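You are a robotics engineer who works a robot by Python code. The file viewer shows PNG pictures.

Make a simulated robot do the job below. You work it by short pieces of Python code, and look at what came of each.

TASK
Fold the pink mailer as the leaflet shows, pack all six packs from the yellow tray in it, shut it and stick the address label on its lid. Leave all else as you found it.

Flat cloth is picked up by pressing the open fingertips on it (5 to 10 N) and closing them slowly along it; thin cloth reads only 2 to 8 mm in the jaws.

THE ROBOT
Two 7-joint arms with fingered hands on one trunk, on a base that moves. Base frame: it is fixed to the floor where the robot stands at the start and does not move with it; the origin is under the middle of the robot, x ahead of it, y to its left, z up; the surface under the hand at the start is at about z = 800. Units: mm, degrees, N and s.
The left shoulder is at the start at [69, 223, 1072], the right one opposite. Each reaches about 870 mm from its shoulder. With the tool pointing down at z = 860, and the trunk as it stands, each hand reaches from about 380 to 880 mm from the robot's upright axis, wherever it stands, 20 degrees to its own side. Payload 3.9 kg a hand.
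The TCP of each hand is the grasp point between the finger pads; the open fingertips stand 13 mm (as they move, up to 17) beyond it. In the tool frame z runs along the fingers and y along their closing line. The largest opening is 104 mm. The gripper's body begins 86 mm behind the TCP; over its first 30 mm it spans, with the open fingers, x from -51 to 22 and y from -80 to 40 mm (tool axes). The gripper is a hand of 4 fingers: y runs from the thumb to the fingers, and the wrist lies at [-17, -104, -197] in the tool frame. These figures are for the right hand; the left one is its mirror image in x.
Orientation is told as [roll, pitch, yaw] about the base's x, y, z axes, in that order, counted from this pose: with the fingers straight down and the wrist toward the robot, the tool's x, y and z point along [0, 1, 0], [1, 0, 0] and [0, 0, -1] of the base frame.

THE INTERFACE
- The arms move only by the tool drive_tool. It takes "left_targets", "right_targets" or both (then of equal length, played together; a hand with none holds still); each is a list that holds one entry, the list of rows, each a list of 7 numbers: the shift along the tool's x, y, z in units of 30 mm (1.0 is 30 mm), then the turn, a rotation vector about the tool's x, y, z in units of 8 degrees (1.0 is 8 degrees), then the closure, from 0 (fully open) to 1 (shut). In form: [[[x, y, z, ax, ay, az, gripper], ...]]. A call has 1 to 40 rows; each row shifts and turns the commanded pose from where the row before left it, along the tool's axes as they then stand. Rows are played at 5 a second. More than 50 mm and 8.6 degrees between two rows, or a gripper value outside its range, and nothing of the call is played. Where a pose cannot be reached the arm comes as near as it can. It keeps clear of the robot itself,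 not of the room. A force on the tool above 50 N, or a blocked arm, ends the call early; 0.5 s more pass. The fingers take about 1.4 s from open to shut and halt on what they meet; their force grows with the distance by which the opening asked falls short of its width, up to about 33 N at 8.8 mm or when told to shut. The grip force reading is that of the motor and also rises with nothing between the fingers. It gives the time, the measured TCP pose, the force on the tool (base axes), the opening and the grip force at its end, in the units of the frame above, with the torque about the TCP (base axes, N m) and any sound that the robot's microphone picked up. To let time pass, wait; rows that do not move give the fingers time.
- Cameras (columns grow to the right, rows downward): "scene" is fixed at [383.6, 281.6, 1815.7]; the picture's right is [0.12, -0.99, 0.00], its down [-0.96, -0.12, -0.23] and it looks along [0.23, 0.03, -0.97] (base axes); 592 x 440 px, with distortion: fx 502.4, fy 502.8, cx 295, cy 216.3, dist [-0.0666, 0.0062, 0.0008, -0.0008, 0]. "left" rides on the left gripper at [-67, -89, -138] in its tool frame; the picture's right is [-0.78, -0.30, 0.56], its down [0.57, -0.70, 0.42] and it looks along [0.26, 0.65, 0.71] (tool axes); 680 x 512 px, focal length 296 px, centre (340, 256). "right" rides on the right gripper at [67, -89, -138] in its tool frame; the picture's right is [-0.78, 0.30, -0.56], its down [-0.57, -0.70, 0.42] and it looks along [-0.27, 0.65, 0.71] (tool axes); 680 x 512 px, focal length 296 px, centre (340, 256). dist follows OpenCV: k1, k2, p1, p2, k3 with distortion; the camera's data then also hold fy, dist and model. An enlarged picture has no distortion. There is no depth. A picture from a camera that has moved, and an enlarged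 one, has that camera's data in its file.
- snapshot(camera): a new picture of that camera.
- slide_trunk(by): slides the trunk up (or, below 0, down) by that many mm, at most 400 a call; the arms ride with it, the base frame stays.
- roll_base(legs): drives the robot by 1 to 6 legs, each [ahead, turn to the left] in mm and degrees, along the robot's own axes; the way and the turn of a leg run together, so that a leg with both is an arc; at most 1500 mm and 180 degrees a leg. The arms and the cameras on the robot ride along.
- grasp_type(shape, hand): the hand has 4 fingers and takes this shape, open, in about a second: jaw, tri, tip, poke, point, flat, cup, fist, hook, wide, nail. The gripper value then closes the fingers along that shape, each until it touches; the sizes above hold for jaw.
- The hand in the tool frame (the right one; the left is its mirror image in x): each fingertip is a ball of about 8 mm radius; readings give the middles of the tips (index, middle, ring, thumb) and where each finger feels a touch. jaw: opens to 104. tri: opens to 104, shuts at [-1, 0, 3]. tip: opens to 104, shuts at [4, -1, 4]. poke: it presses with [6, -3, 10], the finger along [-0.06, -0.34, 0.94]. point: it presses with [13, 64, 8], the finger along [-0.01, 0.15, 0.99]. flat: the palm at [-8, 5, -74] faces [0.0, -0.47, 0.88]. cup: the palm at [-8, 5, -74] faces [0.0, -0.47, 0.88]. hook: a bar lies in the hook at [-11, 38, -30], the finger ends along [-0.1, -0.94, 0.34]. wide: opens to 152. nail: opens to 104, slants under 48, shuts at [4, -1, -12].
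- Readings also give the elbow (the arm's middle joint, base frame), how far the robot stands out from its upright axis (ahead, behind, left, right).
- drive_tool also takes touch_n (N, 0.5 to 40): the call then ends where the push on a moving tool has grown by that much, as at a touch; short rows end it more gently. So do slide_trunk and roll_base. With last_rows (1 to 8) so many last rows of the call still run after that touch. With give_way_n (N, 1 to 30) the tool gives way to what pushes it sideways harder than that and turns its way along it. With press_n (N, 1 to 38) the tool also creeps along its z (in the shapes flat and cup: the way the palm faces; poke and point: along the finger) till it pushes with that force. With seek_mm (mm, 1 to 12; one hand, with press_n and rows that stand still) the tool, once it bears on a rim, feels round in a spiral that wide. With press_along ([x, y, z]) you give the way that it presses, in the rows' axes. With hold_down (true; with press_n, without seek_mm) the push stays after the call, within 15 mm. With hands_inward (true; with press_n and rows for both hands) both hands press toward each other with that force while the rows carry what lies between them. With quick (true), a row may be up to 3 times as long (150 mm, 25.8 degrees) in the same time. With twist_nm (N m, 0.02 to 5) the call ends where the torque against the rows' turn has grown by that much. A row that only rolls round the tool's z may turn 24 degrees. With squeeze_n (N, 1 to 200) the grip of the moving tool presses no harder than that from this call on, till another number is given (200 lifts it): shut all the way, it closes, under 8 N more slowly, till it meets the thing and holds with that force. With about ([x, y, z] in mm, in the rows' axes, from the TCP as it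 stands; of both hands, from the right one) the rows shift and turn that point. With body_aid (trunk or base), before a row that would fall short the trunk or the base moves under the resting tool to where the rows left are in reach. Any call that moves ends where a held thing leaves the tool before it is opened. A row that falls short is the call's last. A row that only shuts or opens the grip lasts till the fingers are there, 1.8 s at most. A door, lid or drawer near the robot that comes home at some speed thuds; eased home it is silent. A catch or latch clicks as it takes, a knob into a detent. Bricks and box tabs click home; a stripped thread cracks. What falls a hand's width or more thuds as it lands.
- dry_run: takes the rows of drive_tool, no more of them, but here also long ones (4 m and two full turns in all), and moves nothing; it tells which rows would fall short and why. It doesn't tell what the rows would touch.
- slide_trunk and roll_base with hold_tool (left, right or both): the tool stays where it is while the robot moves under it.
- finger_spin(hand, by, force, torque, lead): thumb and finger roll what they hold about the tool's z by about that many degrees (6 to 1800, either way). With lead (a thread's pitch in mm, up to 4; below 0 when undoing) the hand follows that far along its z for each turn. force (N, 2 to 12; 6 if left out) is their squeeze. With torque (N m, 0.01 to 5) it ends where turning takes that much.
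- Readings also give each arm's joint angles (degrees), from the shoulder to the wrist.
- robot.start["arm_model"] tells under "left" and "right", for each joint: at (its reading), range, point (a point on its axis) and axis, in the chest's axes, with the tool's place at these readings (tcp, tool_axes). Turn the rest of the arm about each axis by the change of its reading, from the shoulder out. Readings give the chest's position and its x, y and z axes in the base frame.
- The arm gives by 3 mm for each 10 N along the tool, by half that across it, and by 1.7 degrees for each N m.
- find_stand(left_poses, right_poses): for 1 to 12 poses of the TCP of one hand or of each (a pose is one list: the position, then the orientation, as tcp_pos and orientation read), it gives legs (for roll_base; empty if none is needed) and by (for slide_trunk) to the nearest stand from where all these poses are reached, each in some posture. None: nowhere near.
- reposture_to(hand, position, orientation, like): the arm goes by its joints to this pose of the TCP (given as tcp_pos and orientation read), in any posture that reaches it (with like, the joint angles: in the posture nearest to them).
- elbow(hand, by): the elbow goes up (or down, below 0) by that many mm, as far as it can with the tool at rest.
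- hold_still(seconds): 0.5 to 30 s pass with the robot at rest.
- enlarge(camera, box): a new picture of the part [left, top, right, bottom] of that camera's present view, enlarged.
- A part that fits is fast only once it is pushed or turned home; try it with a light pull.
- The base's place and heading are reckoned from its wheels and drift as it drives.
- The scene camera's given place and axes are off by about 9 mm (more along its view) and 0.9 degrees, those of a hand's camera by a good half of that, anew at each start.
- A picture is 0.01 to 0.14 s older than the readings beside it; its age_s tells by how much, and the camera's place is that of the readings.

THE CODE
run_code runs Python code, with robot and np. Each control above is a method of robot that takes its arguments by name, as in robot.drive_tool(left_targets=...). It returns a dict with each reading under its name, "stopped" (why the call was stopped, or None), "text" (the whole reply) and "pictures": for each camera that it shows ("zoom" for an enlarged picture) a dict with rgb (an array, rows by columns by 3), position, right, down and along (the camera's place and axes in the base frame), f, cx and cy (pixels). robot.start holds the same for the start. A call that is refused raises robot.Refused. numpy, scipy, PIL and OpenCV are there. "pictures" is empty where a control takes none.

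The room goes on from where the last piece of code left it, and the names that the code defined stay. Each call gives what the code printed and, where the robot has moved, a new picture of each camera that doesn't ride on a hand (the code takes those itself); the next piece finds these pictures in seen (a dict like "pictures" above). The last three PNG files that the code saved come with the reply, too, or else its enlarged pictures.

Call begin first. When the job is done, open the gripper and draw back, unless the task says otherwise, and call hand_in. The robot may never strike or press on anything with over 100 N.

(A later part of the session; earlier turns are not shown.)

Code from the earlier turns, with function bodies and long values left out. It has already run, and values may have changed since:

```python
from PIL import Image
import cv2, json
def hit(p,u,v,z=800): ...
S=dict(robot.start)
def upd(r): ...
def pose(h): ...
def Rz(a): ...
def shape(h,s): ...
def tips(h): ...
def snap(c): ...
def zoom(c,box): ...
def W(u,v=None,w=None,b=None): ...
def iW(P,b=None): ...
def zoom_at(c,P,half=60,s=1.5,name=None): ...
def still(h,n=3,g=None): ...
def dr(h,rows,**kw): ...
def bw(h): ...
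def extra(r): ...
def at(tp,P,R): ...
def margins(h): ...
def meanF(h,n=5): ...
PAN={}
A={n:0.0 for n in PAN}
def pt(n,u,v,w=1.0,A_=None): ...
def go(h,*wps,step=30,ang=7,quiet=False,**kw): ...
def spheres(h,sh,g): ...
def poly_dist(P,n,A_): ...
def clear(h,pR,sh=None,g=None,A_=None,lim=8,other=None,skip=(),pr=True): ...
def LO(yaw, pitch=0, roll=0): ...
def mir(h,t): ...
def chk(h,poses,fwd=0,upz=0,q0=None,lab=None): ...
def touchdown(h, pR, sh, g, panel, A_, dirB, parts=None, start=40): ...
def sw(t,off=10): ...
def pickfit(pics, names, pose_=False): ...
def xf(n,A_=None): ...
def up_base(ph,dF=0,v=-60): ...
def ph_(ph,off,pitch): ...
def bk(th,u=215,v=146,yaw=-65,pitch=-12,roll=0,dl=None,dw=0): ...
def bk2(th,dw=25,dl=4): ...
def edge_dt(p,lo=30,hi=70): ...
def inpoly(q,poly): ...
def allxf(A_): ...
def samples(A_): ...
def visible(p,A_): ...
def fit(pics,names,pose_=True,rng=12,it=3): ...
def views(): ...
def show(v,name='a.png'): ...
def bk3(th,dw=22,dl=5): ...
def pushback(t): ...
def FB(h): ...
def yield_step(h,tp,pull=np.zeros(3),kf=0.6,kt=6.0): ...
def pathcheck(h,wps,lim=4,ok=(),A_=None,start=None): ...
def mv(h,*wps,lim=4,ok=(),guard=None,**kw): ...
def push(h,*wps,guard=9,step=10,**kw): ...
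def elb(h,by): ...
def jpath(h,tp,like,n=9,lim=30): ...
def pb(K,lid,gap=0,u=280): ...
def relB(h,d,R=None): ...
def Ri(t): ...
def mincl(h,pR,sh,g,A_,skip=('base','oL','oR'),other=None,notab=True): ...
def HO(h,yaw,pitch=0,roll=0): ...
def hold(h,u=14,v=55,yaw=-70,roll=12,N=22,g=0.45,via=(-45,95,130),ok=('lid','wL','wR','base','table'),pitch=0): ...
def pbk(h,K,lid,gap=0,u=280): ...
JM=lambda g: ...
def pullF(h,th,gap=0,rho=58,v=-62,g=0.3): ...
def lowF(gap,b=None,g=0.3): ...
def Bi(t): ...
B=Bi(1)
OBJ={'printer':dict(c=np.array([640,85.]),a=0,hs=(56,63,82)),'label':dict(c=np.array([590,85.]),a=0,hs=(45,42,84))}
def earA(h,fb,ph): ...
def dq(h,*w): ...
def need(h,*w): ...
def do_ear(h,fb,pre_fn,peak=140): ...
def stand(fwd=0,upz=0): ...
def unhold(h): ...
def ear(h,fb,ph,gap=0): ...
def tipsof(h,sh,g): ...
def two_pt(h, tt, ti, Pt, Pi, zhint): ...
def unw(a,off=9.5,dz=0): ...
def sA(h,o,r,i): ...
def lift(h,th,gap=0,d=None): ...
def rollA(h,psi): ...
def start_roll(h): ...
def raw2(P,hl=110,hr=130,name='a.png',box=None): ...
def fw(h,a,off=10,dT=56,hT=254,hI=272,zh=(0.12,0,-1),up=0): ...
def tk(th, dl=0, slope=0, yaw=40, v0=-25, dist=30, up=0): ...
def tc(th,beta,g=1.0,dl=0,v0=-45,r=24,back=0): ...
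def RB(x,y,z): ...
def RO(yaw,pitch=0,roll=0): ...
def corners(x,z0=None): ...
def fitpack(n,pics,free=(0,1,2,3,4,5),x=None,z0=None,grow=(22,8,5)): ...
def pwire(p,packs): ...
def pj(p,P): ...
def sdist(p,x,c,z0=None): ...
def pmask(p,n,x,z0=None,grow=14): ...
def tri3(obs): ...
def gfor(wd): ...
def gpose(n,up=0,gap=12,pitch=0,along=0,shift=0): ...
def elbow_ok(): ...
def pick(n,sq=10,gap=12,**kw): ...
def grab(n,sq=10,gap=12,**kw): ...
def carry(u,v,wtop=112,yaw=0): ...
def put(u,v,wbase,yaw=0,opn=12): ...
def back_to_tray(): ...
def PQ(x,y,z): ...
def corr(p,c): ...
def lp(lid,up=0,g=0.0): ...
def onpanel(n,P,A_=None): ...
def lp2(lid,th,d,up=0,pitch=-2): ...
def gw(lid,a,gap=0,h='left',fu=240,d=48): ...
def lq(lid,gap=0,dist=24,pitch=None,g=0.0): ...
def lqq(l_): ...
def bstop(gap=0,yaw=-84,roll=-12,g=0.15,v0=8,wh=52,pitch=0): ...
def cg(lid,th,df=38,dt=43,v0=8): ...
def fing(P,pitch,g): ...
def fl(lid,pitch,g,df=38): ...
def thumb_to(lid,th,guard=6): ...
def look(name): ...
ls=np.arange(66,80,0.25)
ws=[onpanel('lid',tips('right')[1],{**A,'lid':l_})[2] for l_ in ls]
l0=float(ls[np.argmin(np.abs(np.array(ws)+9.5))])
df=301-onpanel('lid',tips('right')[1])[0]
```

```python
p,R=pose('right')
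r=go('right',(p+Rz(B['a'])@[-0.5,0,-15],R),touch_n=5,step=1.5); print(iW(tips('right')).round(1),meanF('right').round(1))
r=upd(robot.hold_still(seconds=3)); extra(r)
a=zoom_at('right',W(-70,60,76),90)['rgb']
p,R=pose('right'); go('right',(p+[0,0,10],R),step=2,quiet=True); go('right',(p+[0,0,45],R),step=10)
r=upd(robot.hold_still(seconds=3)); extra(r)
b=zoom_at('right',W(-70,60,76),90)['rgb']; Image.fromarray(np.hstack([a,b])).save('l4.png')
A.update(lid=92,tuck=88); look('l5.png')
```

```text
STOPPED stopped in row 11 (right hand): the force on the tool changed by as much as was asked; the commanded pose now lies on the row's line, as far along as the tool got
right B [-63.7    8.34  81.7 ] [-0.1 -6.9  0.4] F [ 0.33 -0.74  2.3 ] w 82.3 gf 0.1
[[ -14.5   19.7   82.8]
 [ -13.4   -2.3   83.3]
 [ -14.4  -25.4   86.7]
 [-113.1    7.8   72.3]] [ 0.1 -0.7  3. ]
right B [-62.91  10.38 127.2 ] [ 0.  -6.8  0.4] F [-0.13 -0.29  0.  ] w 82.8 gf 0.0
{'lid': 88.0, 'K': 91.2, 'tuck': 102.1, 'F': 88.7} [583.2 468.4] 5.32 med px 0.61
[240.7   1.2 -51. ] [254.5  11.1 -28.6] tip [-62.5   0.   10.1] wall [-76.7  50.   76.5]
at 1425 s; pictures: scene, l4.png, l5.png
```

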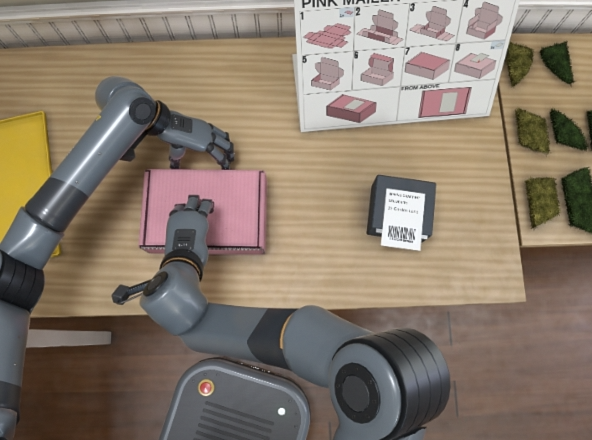

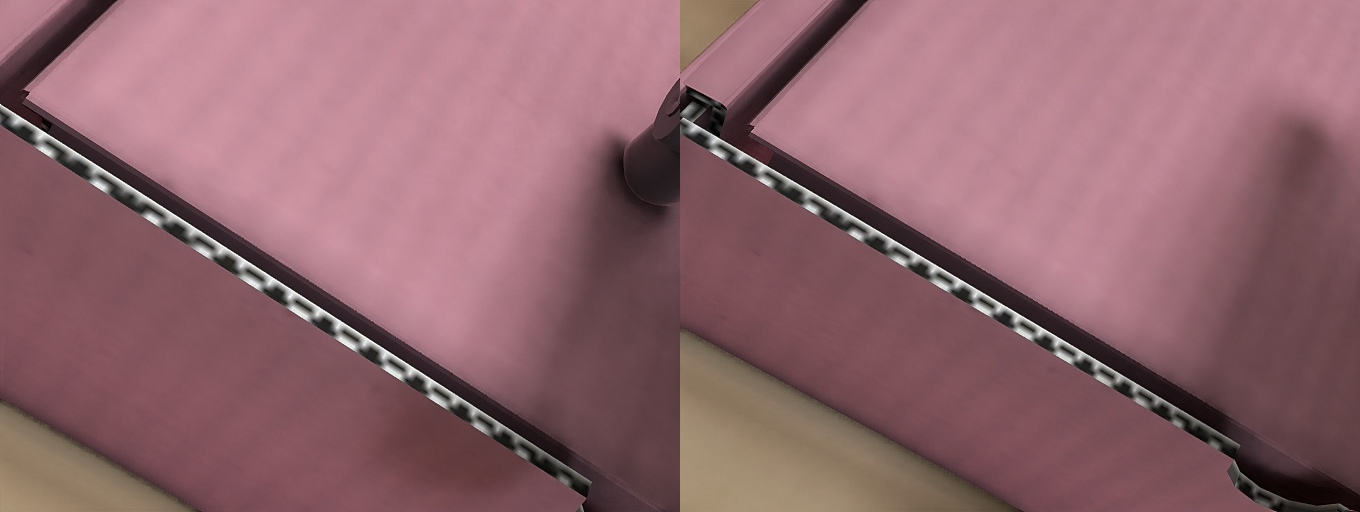

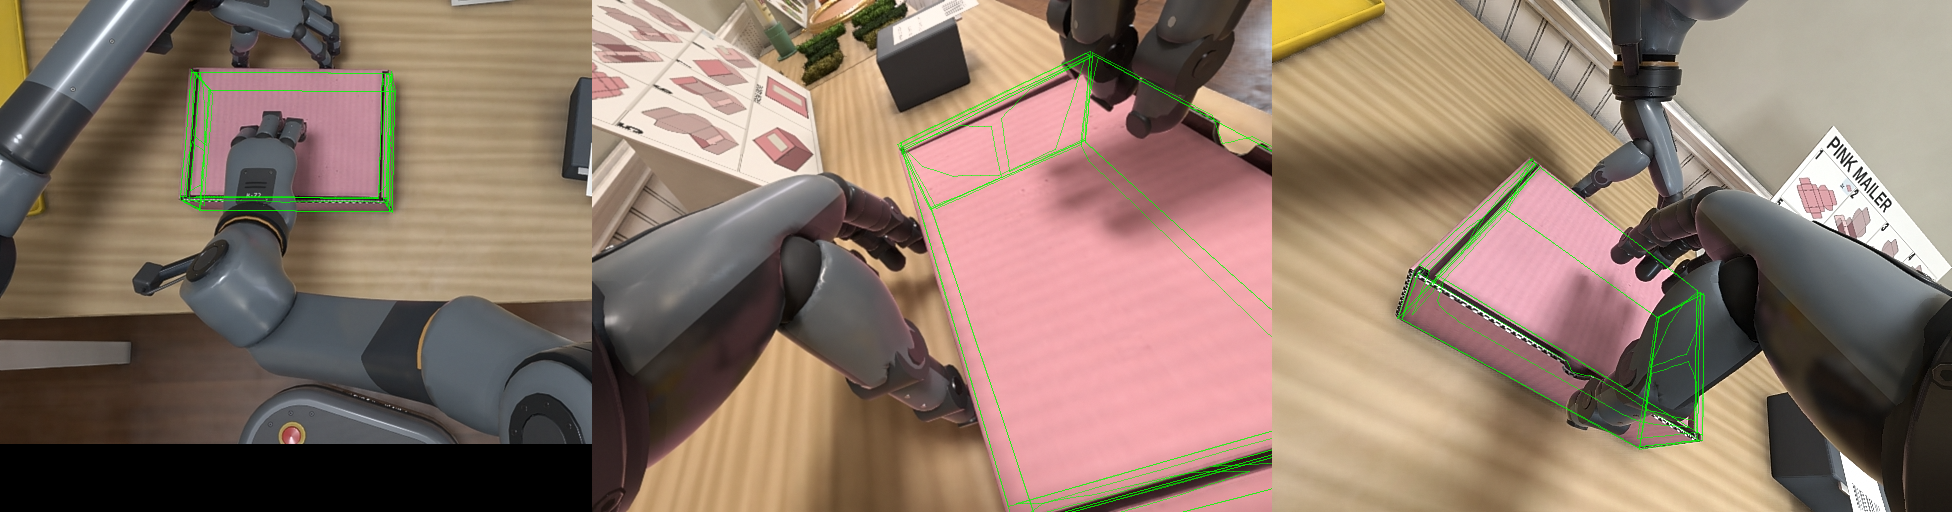

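```python
A.update(lid=93,K=87.3,F=87.6,tuck=88,wL=88,wR=88); B['c']=np.array([584.5,470.]); B['a']=5.5
R=HO('right',0,-28); g=0.3; tt_=tipsof('right','jaw',g)[0]
def TQ(u): return at(tt_,W(u,28,57),R)+(g,)
w=[(TQ(-112)[0]+[0,0,35],R,g),TQ(-104)]
need('right',*w,TQ(-82)); mv('right',*w,lim=4,step=12)
r=go('right',TQ(-80),touch_n=7,step=1.5); print(iW(tips('right'))[3].round(1),meanF('right').round(1),FB('left'))
r=upd(robot.hold_still(seconds=2)); extra(r)
a=zoom_at('scene',W(0,-60,76),55)['rgb']
go('right',TQ(-100),step=3,quiet=True)
p,R_=pose('left'); go('left',(p+Rz(B['a'])@[15,0,0],R_),step=4,quiet=True)
r=upd(robot.hold_still(seconds=2)); extra(r)
b=zoom_at('scene',W(0,-60,76),55)['rgb']; Image.fromarray(np.hstack([a,b])).save('l6.png')
```

```text
right B [-64.47  26.4   78.7 ] [ -0.4 -28.1  -0.1] F [ 0.63 -0.76 -0.4 ] w 70.8 gf 0.1
right B [-43.02  27.95  80.8 ] [  0.2 -27.9   0.2] F [-2.86 -0.53  1.1 ] w 75.3 gf 0.0
[-82.9  27.8  56.5] [-3.2 -0.1  0.4] [ 3.2  -0.11 -0.9 ]
at 1439 s; pictures: scene, l6.png
```

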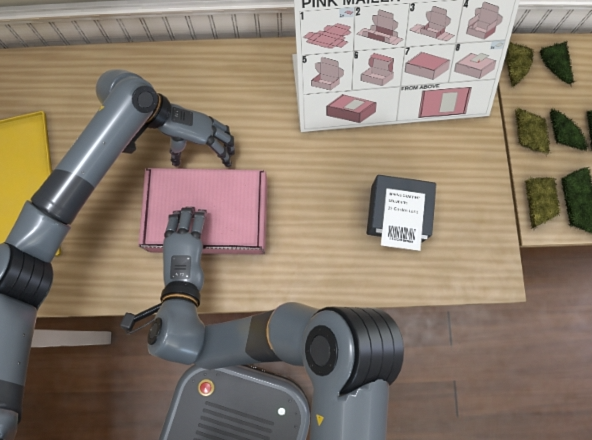

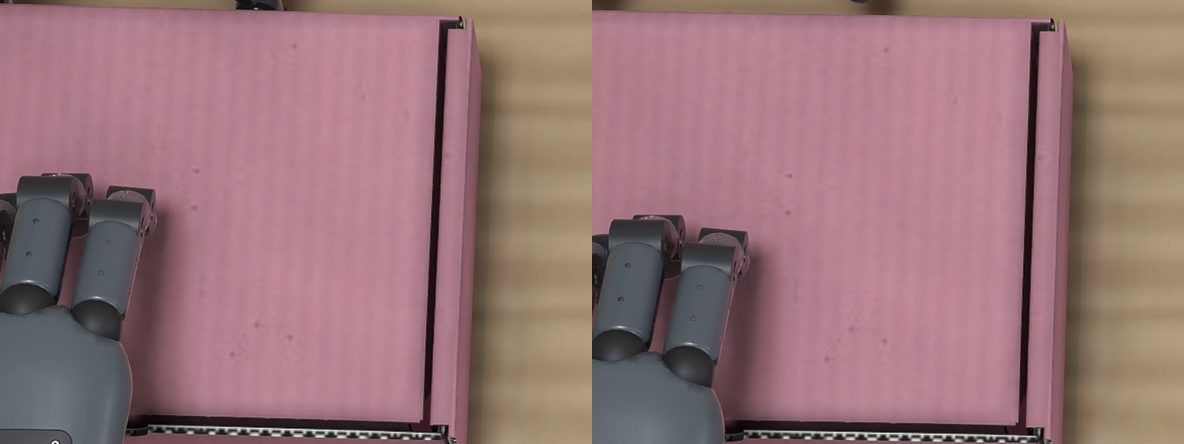

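```python
p,R_=pose('left')
w=[(W(120,30,110),R_),(W(90,170,150),LO(-84,-10,-8)),(W(-30,260,170),LO(-65,-5,0))]
need('left',*w); mv('left',*w,lim=6,step=30)
w=[(W(-85,28,150),HO('right',0,-15)),(W(-70,-180,190),HO('right',0,-5)),(np.array([520,60,990.]),LO(-30,-5,0))]
print(dq('right',*w)); need('right',*w); mv('right',*w,lim=8,step=30); margins('right')
a=zoom('scene',[400,40,510,122])['rgb']; b=zoom('scene',[350,170,460,252])['rgb']; c=snap('right')['rgb']
Image.fromarray(np.hstack([cv2.resize(a,(680,512)),cv2.resize(b,(680,512)),c])).save('l7.png')
```

```text
left B [-27.43 260.83 171.4 ] [ -0.   -4.9 -64.9] F [ 0.53 -0.75 -0.2 ] w 88.8 gf 0.1
every row is in reach
right B [-108.98 -400.4   189.3 ] [  0.2  -5.1 -30.3] F [ 0.4  -0.04  0.6 ] w 73.2 gf 0.0
right [ 108.2   93.2 -123.9  133.7   42.8  -54.4   95.8] margin 10.300000000000011
at 1446 s; pictures: scene
```

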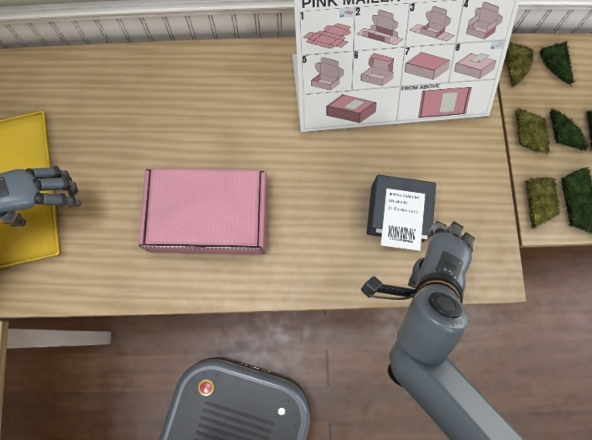

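View /workdir/runs/start0/l7.png

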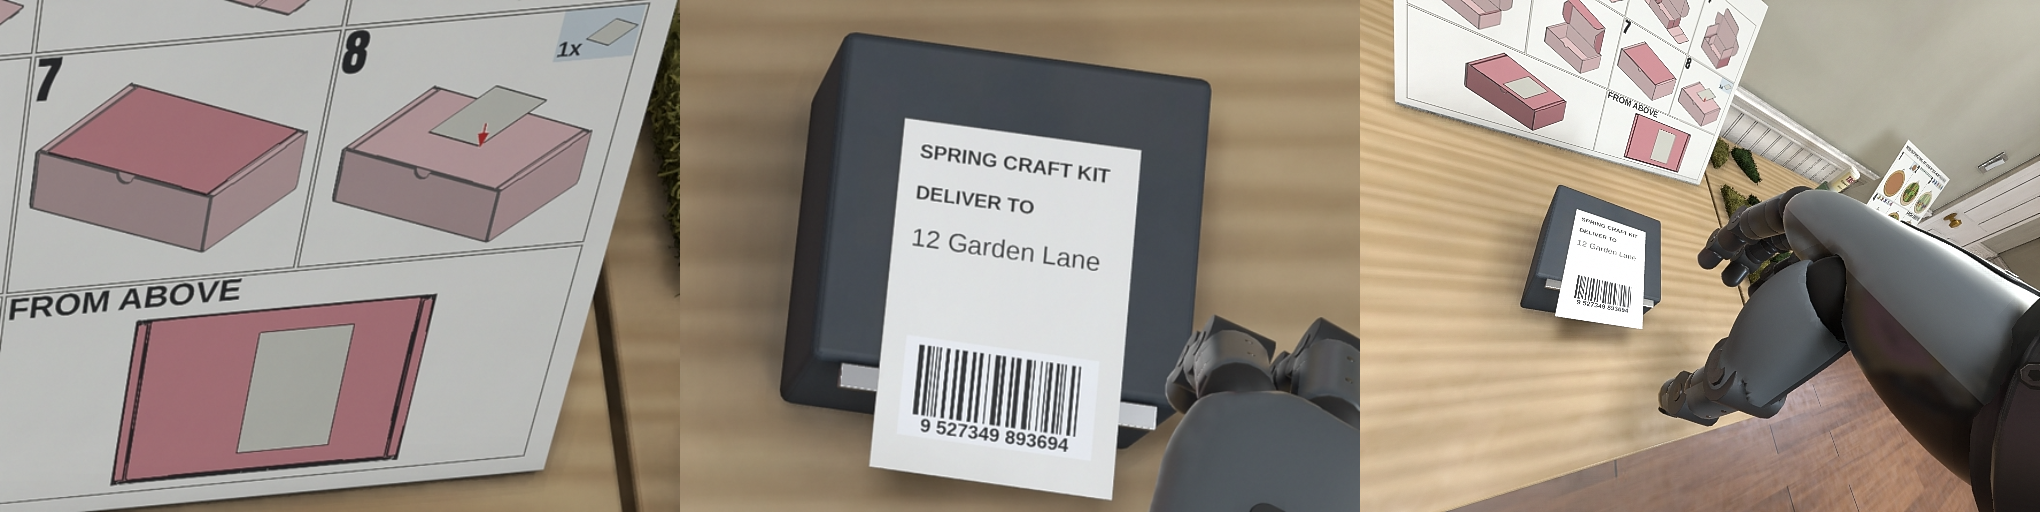

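```python
a=zoom('scene',[412,78,482,130]); b=zoom('scene',[318,82,388,134]); c=zoom('right',[250,95,350,180])
print(a['rgb'].shape,b['rgb'].shape,c['rgb'].shape)
LF=[a,b,c]
Image.fromarray(np.hstack([np.pad(p['rgb'],((0,600-p['rgb'].shape[0]),(0,0),(0,0))) for p in LF])).save('l8.png')
```

```text
(444, 592, 3) (444, 592, 3) (512, 680, 3)
at 1446 s; pictures: l8.png
```

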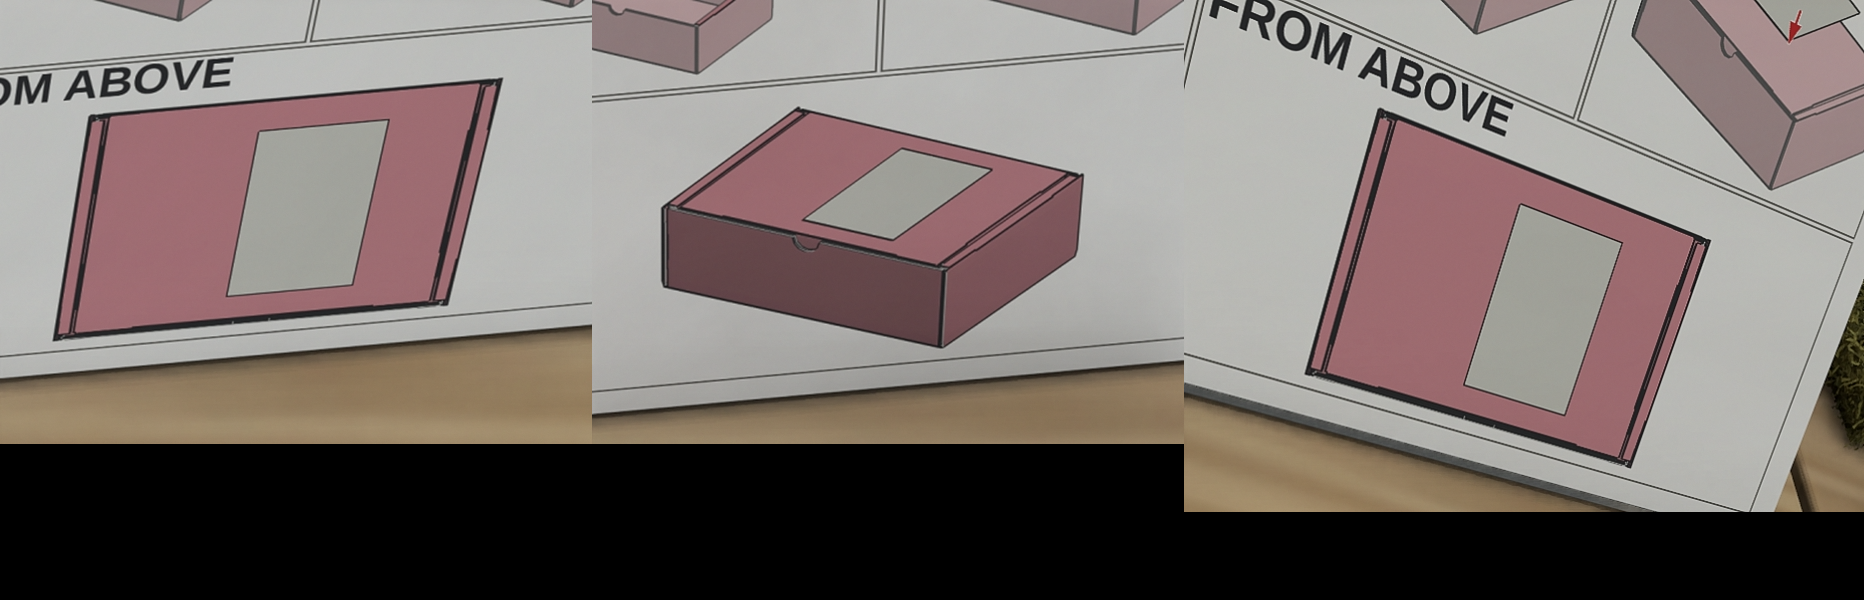

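View /workdir/runs/start0/l8.png

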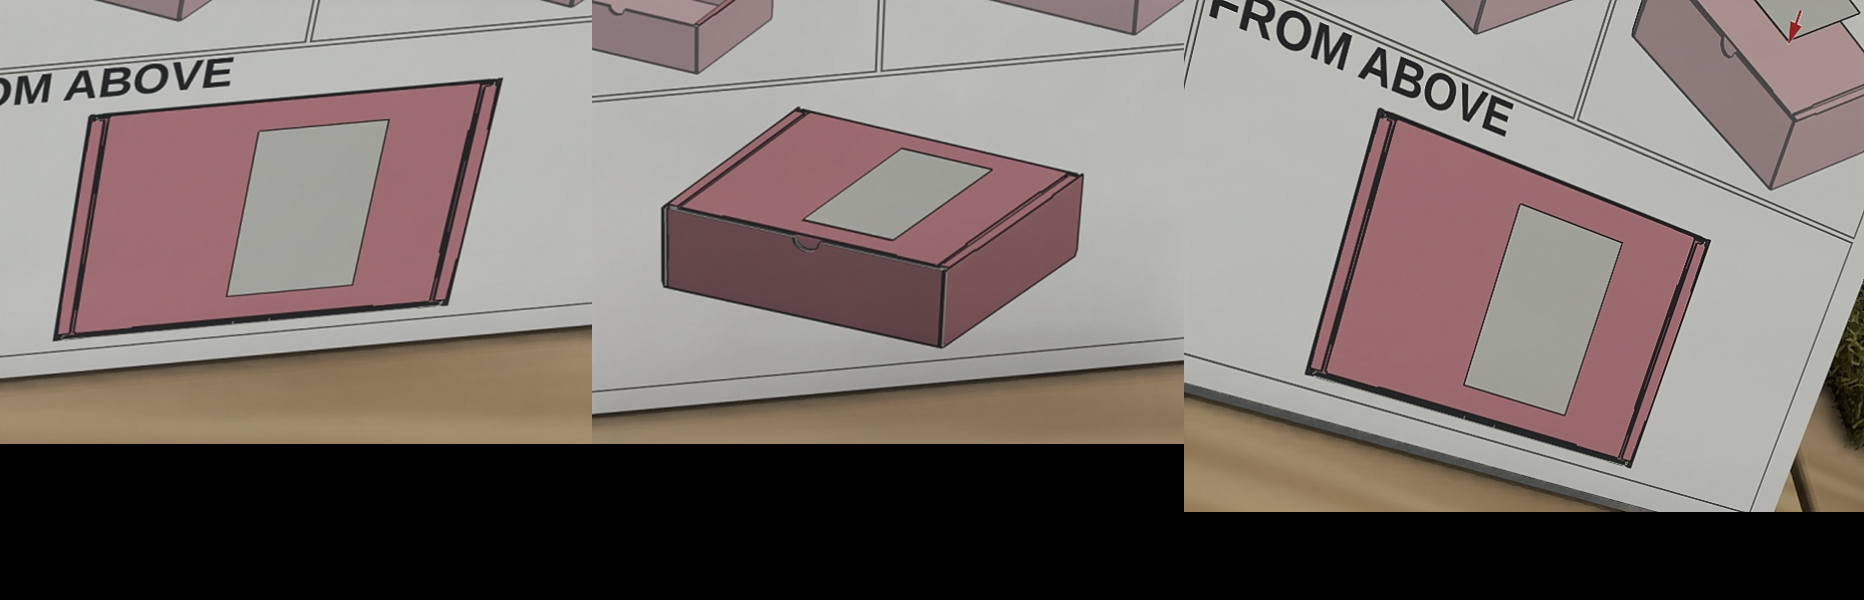

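```python
dst=np.float32([[78,119],[78,-119],[-78,-119],[-78,119]])
for bx,lb in [([(90,115),(502,79),(448,304),(53,340)],[(259,131),(389,119.5),(353,284.5),(226.5,296.5)]),
              ([(1380,109),(1710,240),(1632,467),(1305,374)],[(1520.5,204),(1623,243),(1565,415.5),(1464,384.5)]),
              ([(797,108),(1084,175),(944,269),(662,206)],[(902,148.5),(993,169.5),(894,240),(802,220)])]:
    H_=cv2.getPerspectiveTransform(np.float32(bx),dst); P=cv2.perspectiveTransform(np.float32([lb]),H_)[0]; print(P.round(1).tolist(),P.mean(0).round(1))
LV=[zoom_at('right',np.array([600,85,880.]),90),zoom('scene',[350,170,460,252])]
w=[(np.array([500,-10,900.]),LO(0,-25,0))]; print(dq('right',*w),pathcheck('right',w,20))
Image.fromarray(np.hstack([LV[0]['rgb'],np.pad(LV[1]['rgb'],((0,512-LV[1]['rgb'].shape[0]),(0,0),(0,0)))])).save('l9.png')
```

```text
[[57.099998474121094, 18.200000762939453], [57.099998474121094, -57.400001525878906], [-57.29999923706055, -57.599998474121094], [-57.70000076293945, 18.200000762939453]] [ -0.2 -19.6]
[[56.79999923706055, 18.0], [56.79999923706055, -58.099998474121094], [-57.70000076293945, -57.20000076293945], [-57.20000076293945, 18.299999237060547]] [ -0.3 -19.7]
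[[59.0, 19.100000381469727], [59.20000076293945, -56.70000076293945], [-55.400001525878906, -59.20000076293945], [-56.20000076293945, 17.899999618530273]] [  1.7 -19.7]
every row is in reach {}
at 1446 s; pictures: scene, l9.png
```

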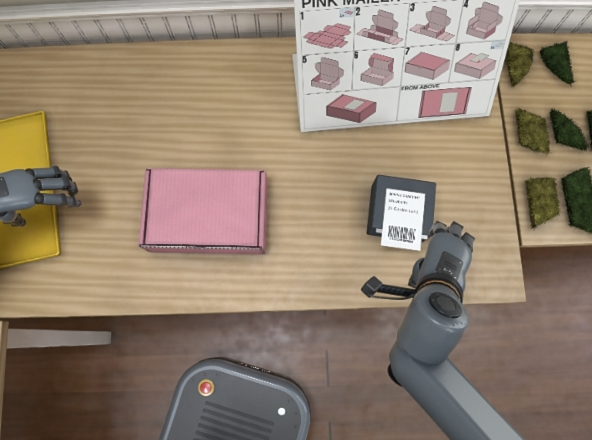

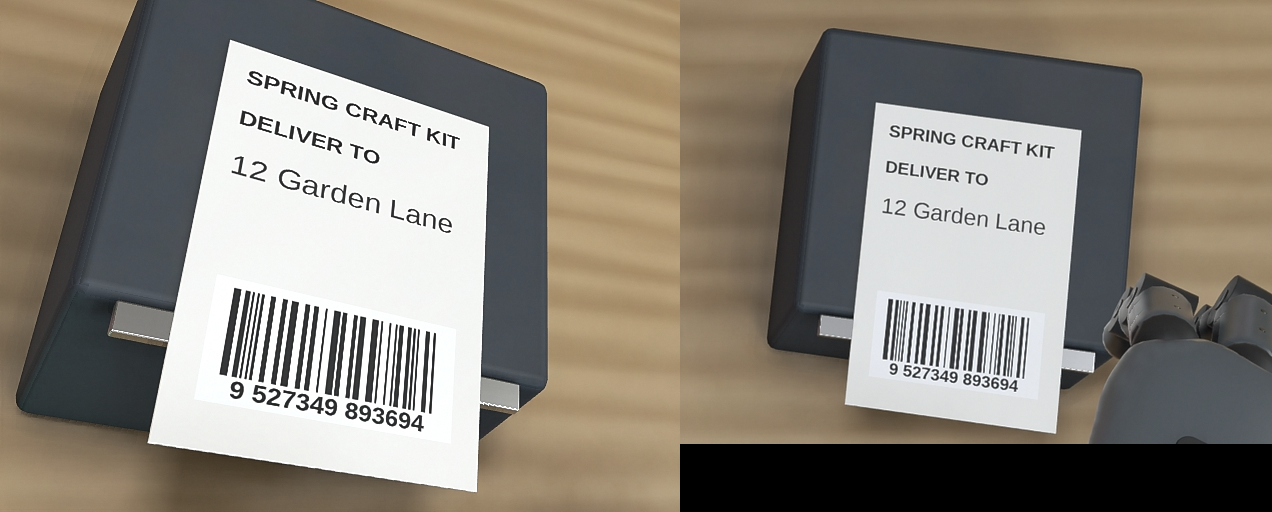

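```python
cr=[(230,40),(489,127),(477,492),(148,443)]; cs=[(196,102),(401,130),(376,433),(165,404)]
LC=np.array([tri3([(LV[0],a_),(LV[1],b_)]) for a_,b_ in zip(cr,cs)]); print(LC.round(1))
for a_,b_ in [((78,280),(121,303)),((547,385),(446,349)),((110,332),(139,334)),((519,409),(413,370))]:
    print(tri3([(LV[0],a_),(LV[1],b_)]).round(1))
w=[(np.array([500,-10,960.]),LO(-10,-25,0)),(np.array([505,-25,900.]),LO(5,-45,0))]
print(dq('right',*w),pathcheck('right',w,20)); chk('right',[w[0],w[1]])
```

```text
[[659.9 117.7 877.7]
 [656.5  43.1 878.8]
 [543.4  48.1 880.8]
 [545.6 122.7 882.1]]
[581.7 140.5 878. ]
[578.6  22.8 872.8]
[571.2 132.8 877. ]
[567.7  35.3 878.9]
every row is in reach {}
   0 [  4 108 -36 121 -21 -19 122] err 0.0 margin 23 elbow [  23  -88 1251]
   1 [ 15  95 -55 104 -89 -32 172] err 29.6 margin 0 elbow [  39  -98 1188]
at 1446 s; pictures: scene
```

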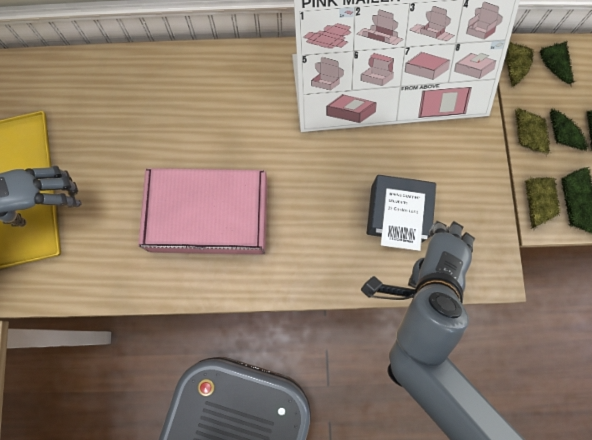

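```python
LN=(LC[2]+LC[3])/2; LFar=(LC[0]+LC[1])/2; la=np.degrees(np.arctan2(*(LFar-LN)[1::-1])); print(LN,la)
OBJ['printer']={'c':np.array([634.,80.]),'a':la,'hs':(55,60,79)}; OBJ['label']={'c':(LN+LFar)[:2]/2,'a':la,'hs':(57,37.5,81)}
def lg(back=0,up=0,g=0.7,pitch=-75,depth=11):
    R=LO(la-B['a'],pitch,0); P=np.r_[LN[:2],880.]+Rz(la)@[depth-back,0,up]
    return at(np.array([-1,0,3.5]),P,R)+(g,)
PL=(W(-45,-20,110),LO(0,-72,0))
for q in(lg(60),lg(0)): clear('right',q[:2],'tri',0.7,lim=25,skip=PAN.keys())
for q0_ in(None,[20,40,-40,110,-40,-50,80],[0,30,-20,110,0,-20,0]):
    print(q0_); chk('right',[lg(60,40)[:2],lg(0)[:2],lg(20,60)[:2],PL],q0=q0_)
print(dq('right',(np.array([490,70,970.]),LO(-8,-40,0)),lg(60,30),lg(40),lg(0),lg(20,60),(PL[0]+[0,0,30],PL[1]),PL))
```

```text
[544.5   85.39 881.47] -2.502836685517893
   clear
   thumb2/label:-8 thumb1/label:11 index2/label:13 middle2/label:14 middle2/printer:21 index2/printer:21 ring1/label:22 ring2/label:22 thumb2/printer:22
None
   0 [ 36  77 -91 104 -82 -82 154] err 0.1 margin 18 elbow [ 109  -88 1118]
   1 [ 24  63 -69  87 -91 -69 158] err 0.0 margin 14 elbow [ 109  -61 1047]
   2 [ 13  70 -54 101 -92 -62 153] err 0.0 margin 19 elbow [  64  -75 1065]
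   3 [ 23  19 -70  87 -92 -62 117] err 0.0 margin 42 elbow [166 110 924]
[20, 40, -40, 110, -40, -50, 80]
   0 [  5  71 -52 103 -96 -65 154] err 0.0 margin 18 elbow [  37  -74 1062]
   1 [ 20  62 -64  87 -94 -66 158] err 0.0 margin 14 elbow [  99  -58 1038]
   2 [ 13  70 -54 101 -92 -62 153] err 0.0 margin 19 elbow [  64  -75 1065]
   3 [ 23  19 -70  87 -92 -62 117] err 0.0 margin 42 elbow [166 110 924]
[0, 30, -20, 110, 0, -20, 0]
   0 [-25  16 -13 116  18  23  -8] err 0.0 margin 28 elbow [-66 144 914]
   1 [-11  29 -21 106  50  31 -30] err 0.0 margin 38 elbow [ -5  71 920]
   2 [-18  15 -12 115  24  17 -13] err 0.0 margin 29 elbow [-30 137 903]
   3 [ -1   7 -53 108  77  37 -85] err 0.0 margin 30 elbow [ 57 180 888]
every row is in reach
at 1446 s; pictures: scene
```

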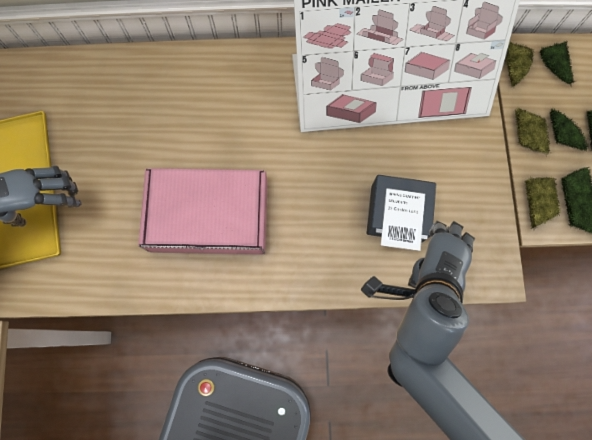

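```python
w=[(np.array([490,70,970.]),LO(-8,-40,0)),lg(60,30)]
mv('right',w[0],lim=10,step=30); shape('right','tri'); mv('right',w[1],lg(40),lim=10,step=25); margins('right'); print(S['right_elbow'],S['right_fingertips'])
a=zoom_at('right',np.r_[LN[:2],878.],110); b=zoom('scene',[350,190,460,272])
LV.append(a)
def lwire(p,P):
    im=p['rgb'].copy(); uv=pj(p,P)
    for i in range(4): cv2.line(im,tuple((uv[i]*8).astype(int).tolist()),tuple((uv[(i+1)%4]*8).astype(int).tolist()),(0,200,0),1,cv2.LINE_AA,3)
    return cv2.resize(im,(680,512)) if im.shape[:2]!=(512,680) else im
Image.fromarray(np.hstack([lwire(a,LC),lwire(b,LC),snap('right')['rgb']])).save('m1.png')
```

```text
right B [-132.01 -391.25  169.9 ] [  0.1 -40.1  -8.2] F [-0.7   0.07  0.2 ] w 73.2 gf 0.0
right tri [[12.4, 59.2, 2.3], [-11.1, 58.5, 4.6], [-29.8, -7.3, -51.1], [0.0, -59.5, 0.7]] 94.1
right B [-109.86 -372.99   80.2 ] [  0.2 -75.2  -7.9] F [-0.3   0.03 -0.3 ] w 30.6 gf 0.2
right [  54.9   66.  -118.1   93.4  -70.9  -93.8  160.3] margin 11.699999999999989
[184.3, -64.0, 1122.1] [[8.7, 23.3, 4.1], [-11.5, 22.9, 4.1], [-30.5, -7.0, -54.1], [0.4, -23.3, 2.8]]
at 1451 s; pictures: scene
```

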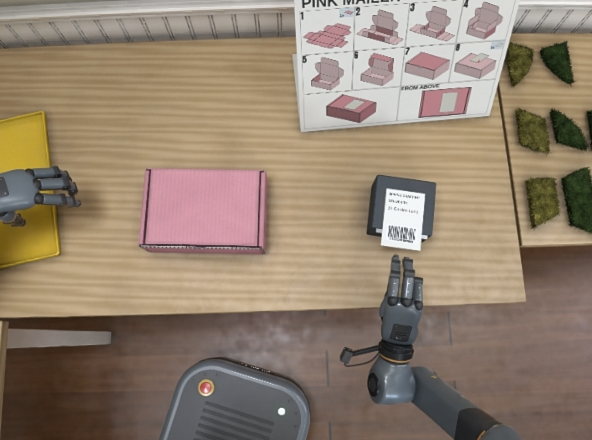

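View /workdir/runs/start0/m1.png

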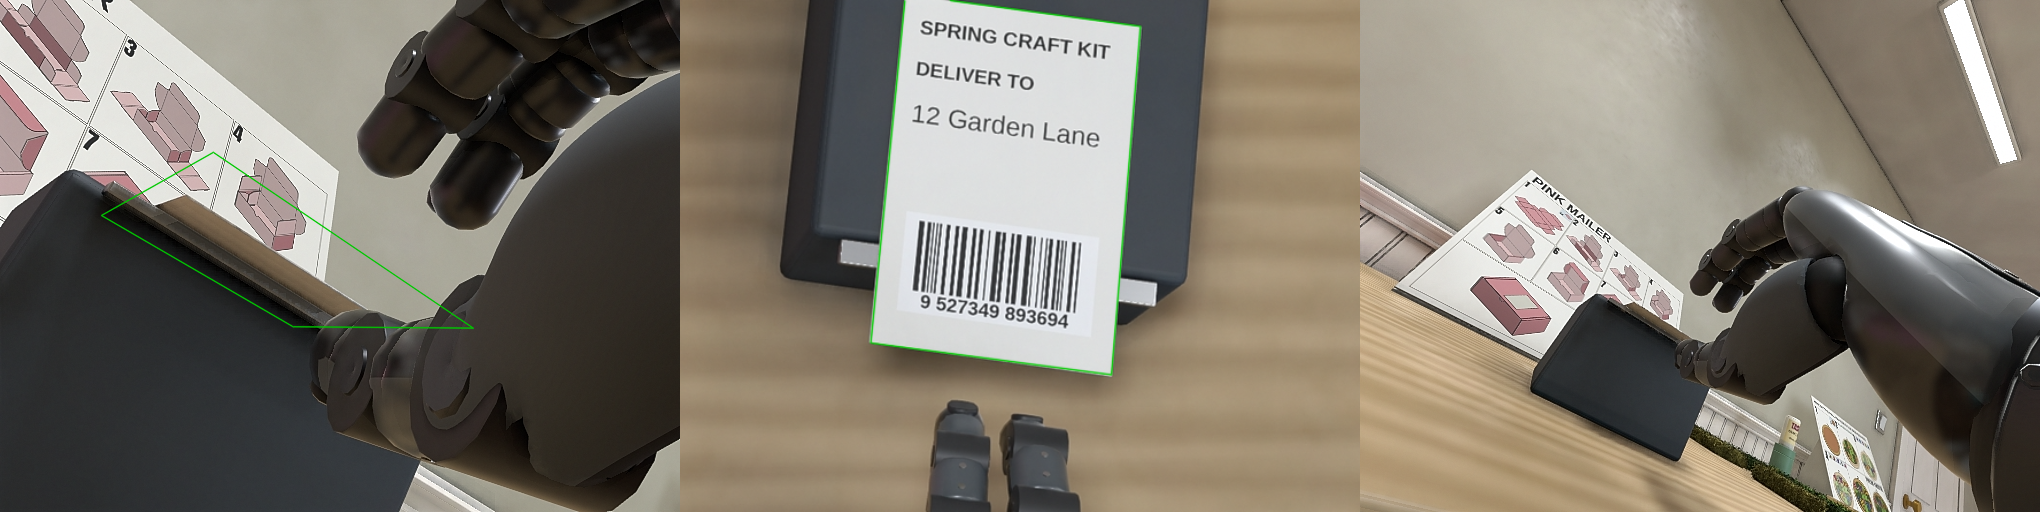

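```python
BL=tri3([(LV[2],(180,196)),(LV[1],(165,404)),(LV[0],(148,443))]); print(BL.round(1), tri3([(LV[2],(180,196)),(LV[1],(165,404))]).round(1),tri3([(LV[2],(180,196)),(LV[0],(148,443))]).round(1))
print('bar',tri3([(LV[2],(110,180)),(LV[1],(139,334)),(LV[0],(110,332))]).round(1),'printer corner',tri3([(LV[2],(72,170)),(LV[1],(121,303)),(LV[0],(78,280))]).round(1))
zl=BL[2]
print([hit(LV[1],*b_,zl).round(1) for b_ in cs]); print([hit(LV[0],*a_,zl).round(1) for a_ in cr])
z=zoom_at('right',BL+[10,-15,0],45); z2=zoom_at('left',BL,30); Image.fromarray(np.hstack([z['rgb'],z2['rgb']])).save('m2.png')
```

```text
[548.9 121.6 871.5] [548.1 122.2 871.1] [550.  121.7 871.6]
bar [573.3 132.6 871.4] printer corner [584.4 140.1 870.9]
[array([661.9, 116.8, 871.5]), array([658.8,  41.2, 871.5]), array([544.9,  45.7, 871.5]), array([547.8, 121.3, 871.5])]
[array([665.3, 116.5, 871.5]), array([662.8,  39.6, 871.5]), array([547.4,  43.8, 871.5]), array([549.8, 120.5, 871.5])]
at 1451 s; pictures: m2.png
```

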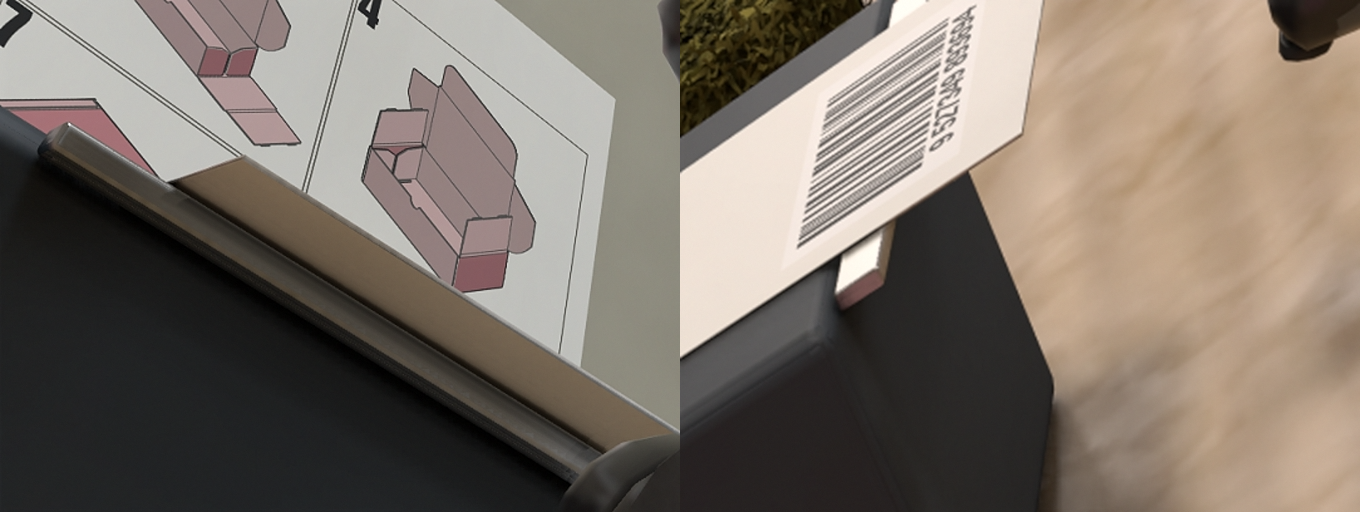

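View /workdir/runs/start0/m2.png

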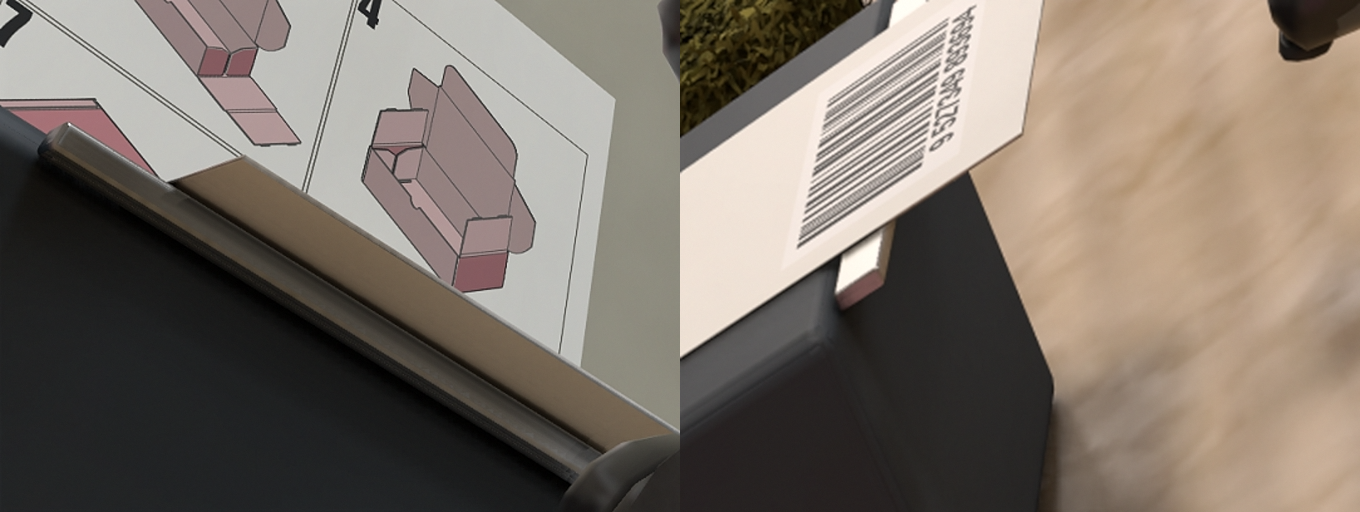

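```python
LC=np.array([[663.6,116.6,871.5],[660.8,40.4,871.5],[546.3,44.8,871.5],[549,121.1,871.5]])
LN=(LC[2]+LC[3])/2; LFar=(LC[0]+LC[1])/2; la=np.degrees(np.arctan2(*(LFar-LN)[1::-1])); print(LN,la)
OBJ['printer']={'c':np.array([638.,79.]),'a':la,'hs':(55,60,71)}; OBJ.pop('label',None)
def lg(back=0,up=0,g=0.7,pitch=-74,depth=12):
    R=LO(la-B['a'],pitch,0); P=LN+Rz(la)@[depth-back,0,up+0.5]
    return at(np.array([-1,0,3.5]),P,R)+(g,)
clear('right',lg(0)[:2],'tri',0.7,lim=30,skip=PAN.keys())
need('right',lg(35),lg(0),lg(20,50))
push('right',lg(35),lg(12),lg(0),guard=3,step=5); print(tips('right').round(1))
a=zoom_at('right',LN,70)['rgb']; b=zoom_at('left',LN,30)['rgb']; Image.fromarray(np.hstack([a,b])).save('m3.png')
```

```text
[547.65  82.95 871.5 ] -2.224688562629166
   middle2/printer:21 index2/printer:21 cam/table:21 thumb2/printer:22
right B [ -63.47 -382.68   73.5 ] [ -0.3 -74.2  -7.3] F [0.13 0.29 0.2 ] w 31.8 gf 0.1
[[568.2  91.2 895. ]
 [567.8  71.2 894.4]
 [503.   54.5 881.5]
 [554.7  83.  849.8]]
at 1454 s; pictures: scene, m3.png
```

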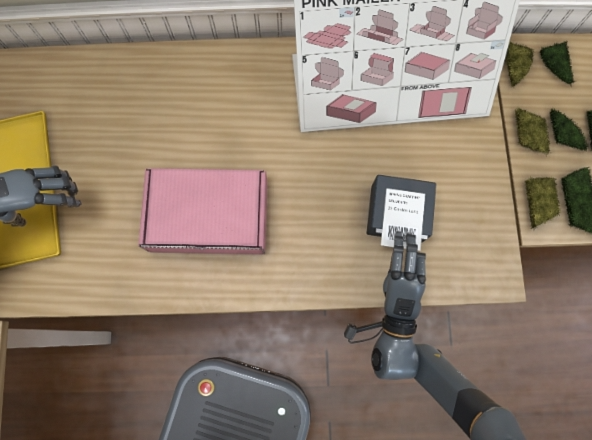

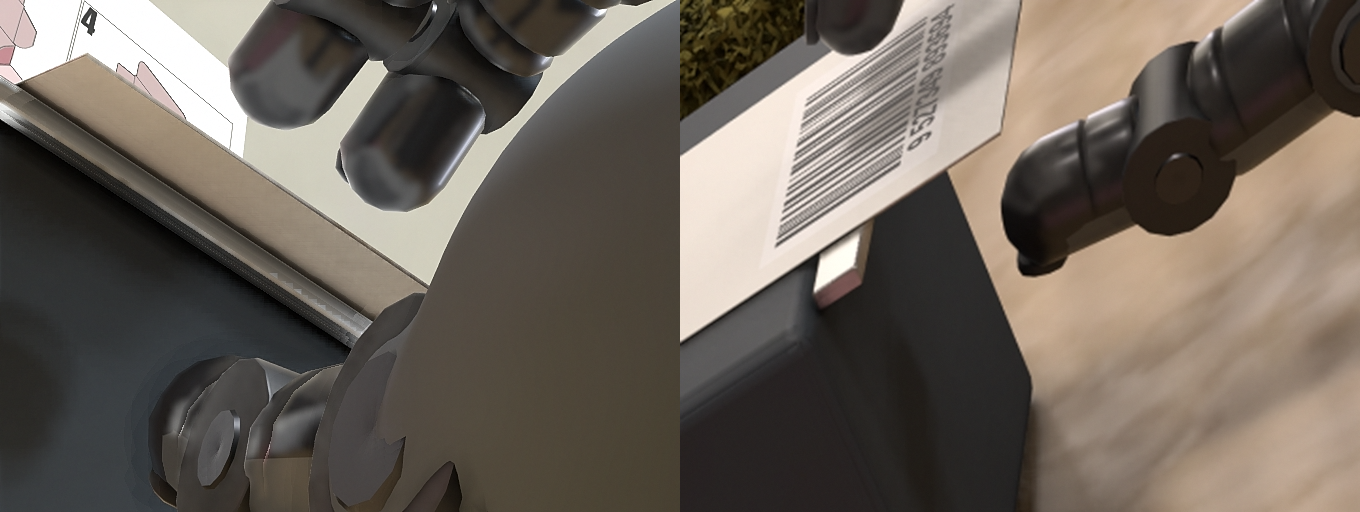

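```python
r=dr('right',[[0,0,0,0,0,0,g] for g in np.linspace(0.75,1,6)]+still('right',3,1.0),squeeze_n=12); bw('right'); print(S['right_touch'],tips('right').round(1))
a=zoom_at('left',LN+[45,0,0],50)['rgb']
p,R=pose('right')
r=go('right',(p+[0,0,10],R),touch_n=5,step=2); print(meanF('right').round(2))
b=zoom_at('left',LN+[45,0,0],50)['rgb']; c=cv2.resize(zoom('scene',[350,175,460,257])['rgb'],(680,512))
Image.fromarray(np.hstack([a,b,c])).save('m4.png')
```

```text
right B [ -63.28 -382.8    73.9 ] [ -0.4 -74.3  -7.1] F [ 1.46 -0.44  2.2 ] w 7.0 gf 11.6
[[7.3, 2.8, 4.4], [-11.0, 2.9, 4.6], None, [1.1, 0.8, -0.7]] [[563.8  91.5 881.7]
 [563.9  71.4 882. ]
 [494.5  55.  885.9]
 [557.9  84.  868.8]]
right B [ -63.1  -384.02   83.  ] [ -0.3 -74.2  -7.3] F [-0.26  0.43 -0.3 ] w 6.4 gf 11.6
[-0.07  0.09  0.13]
at 1460 s; pictures: scene
```

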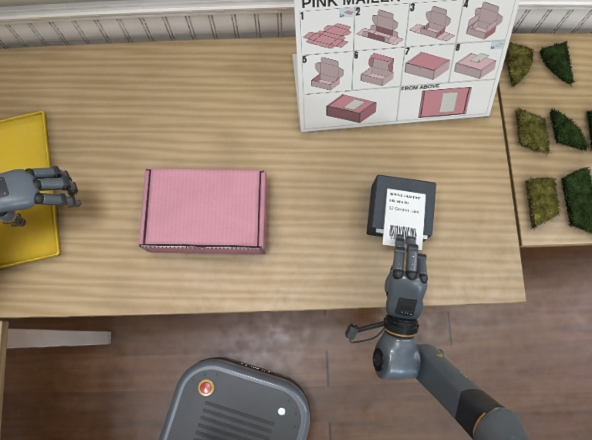

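View /workdir/runs/start0/m4.png

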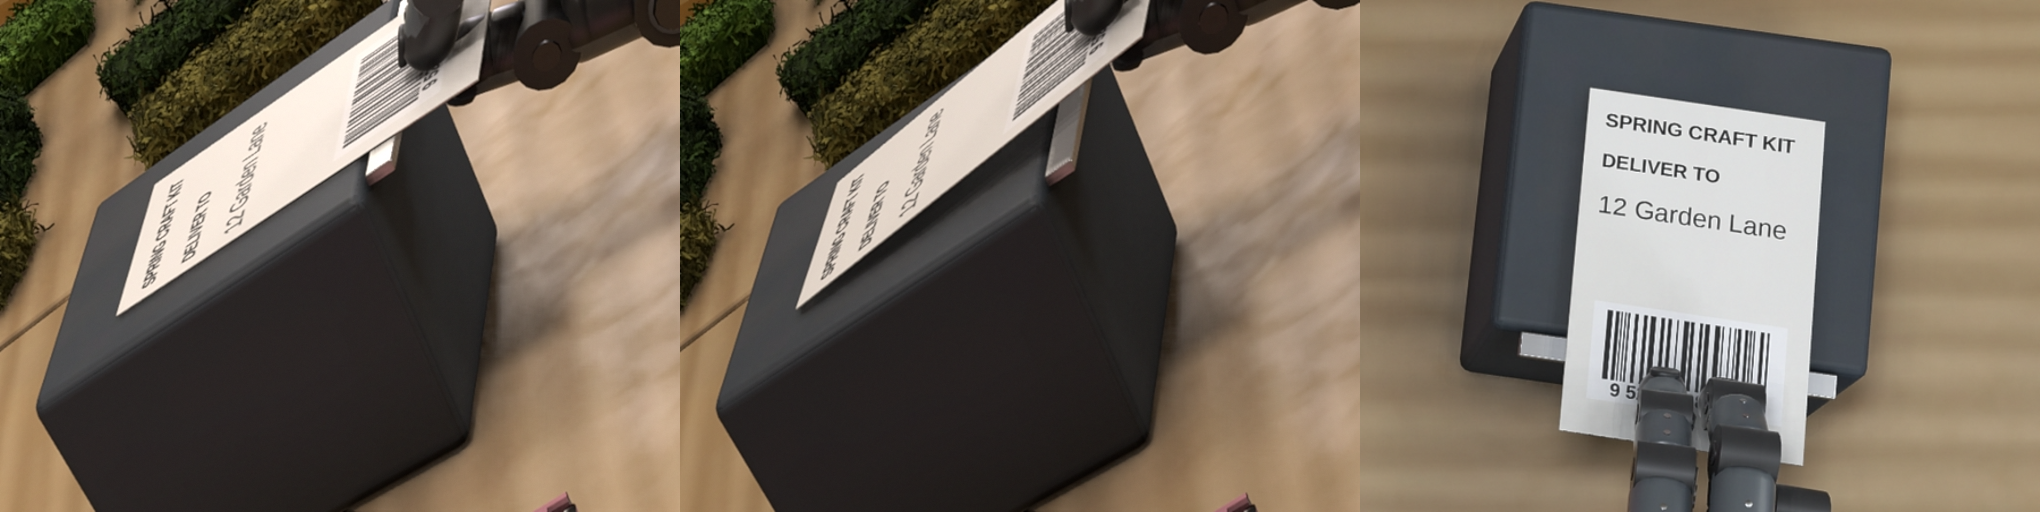

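```python
p,R=pose('right')
r=go('right',(p+[0,0,30],R),(p+[-10,0,65],R),touch_n=5,step=6)
c0=pose('right')[0]+[45,0,-12]
b=zoom_at('left',c0,50); c=zoom_at('scene',c0,55); d=snap('right')
Image.fromarray(np.hstack([b['rgb'],cv2.resize(c['rgb'],(680,512)),d['rgb']])).save('m5.png')
```

```text
right B [ -72.43 -382.82  148.1 ] [ -0.2 -74.3  -7.3] F [-1.12 -0.19 -0.4 ] w 6.6 gf 11.1
at 1464 s; pictures: scene
```

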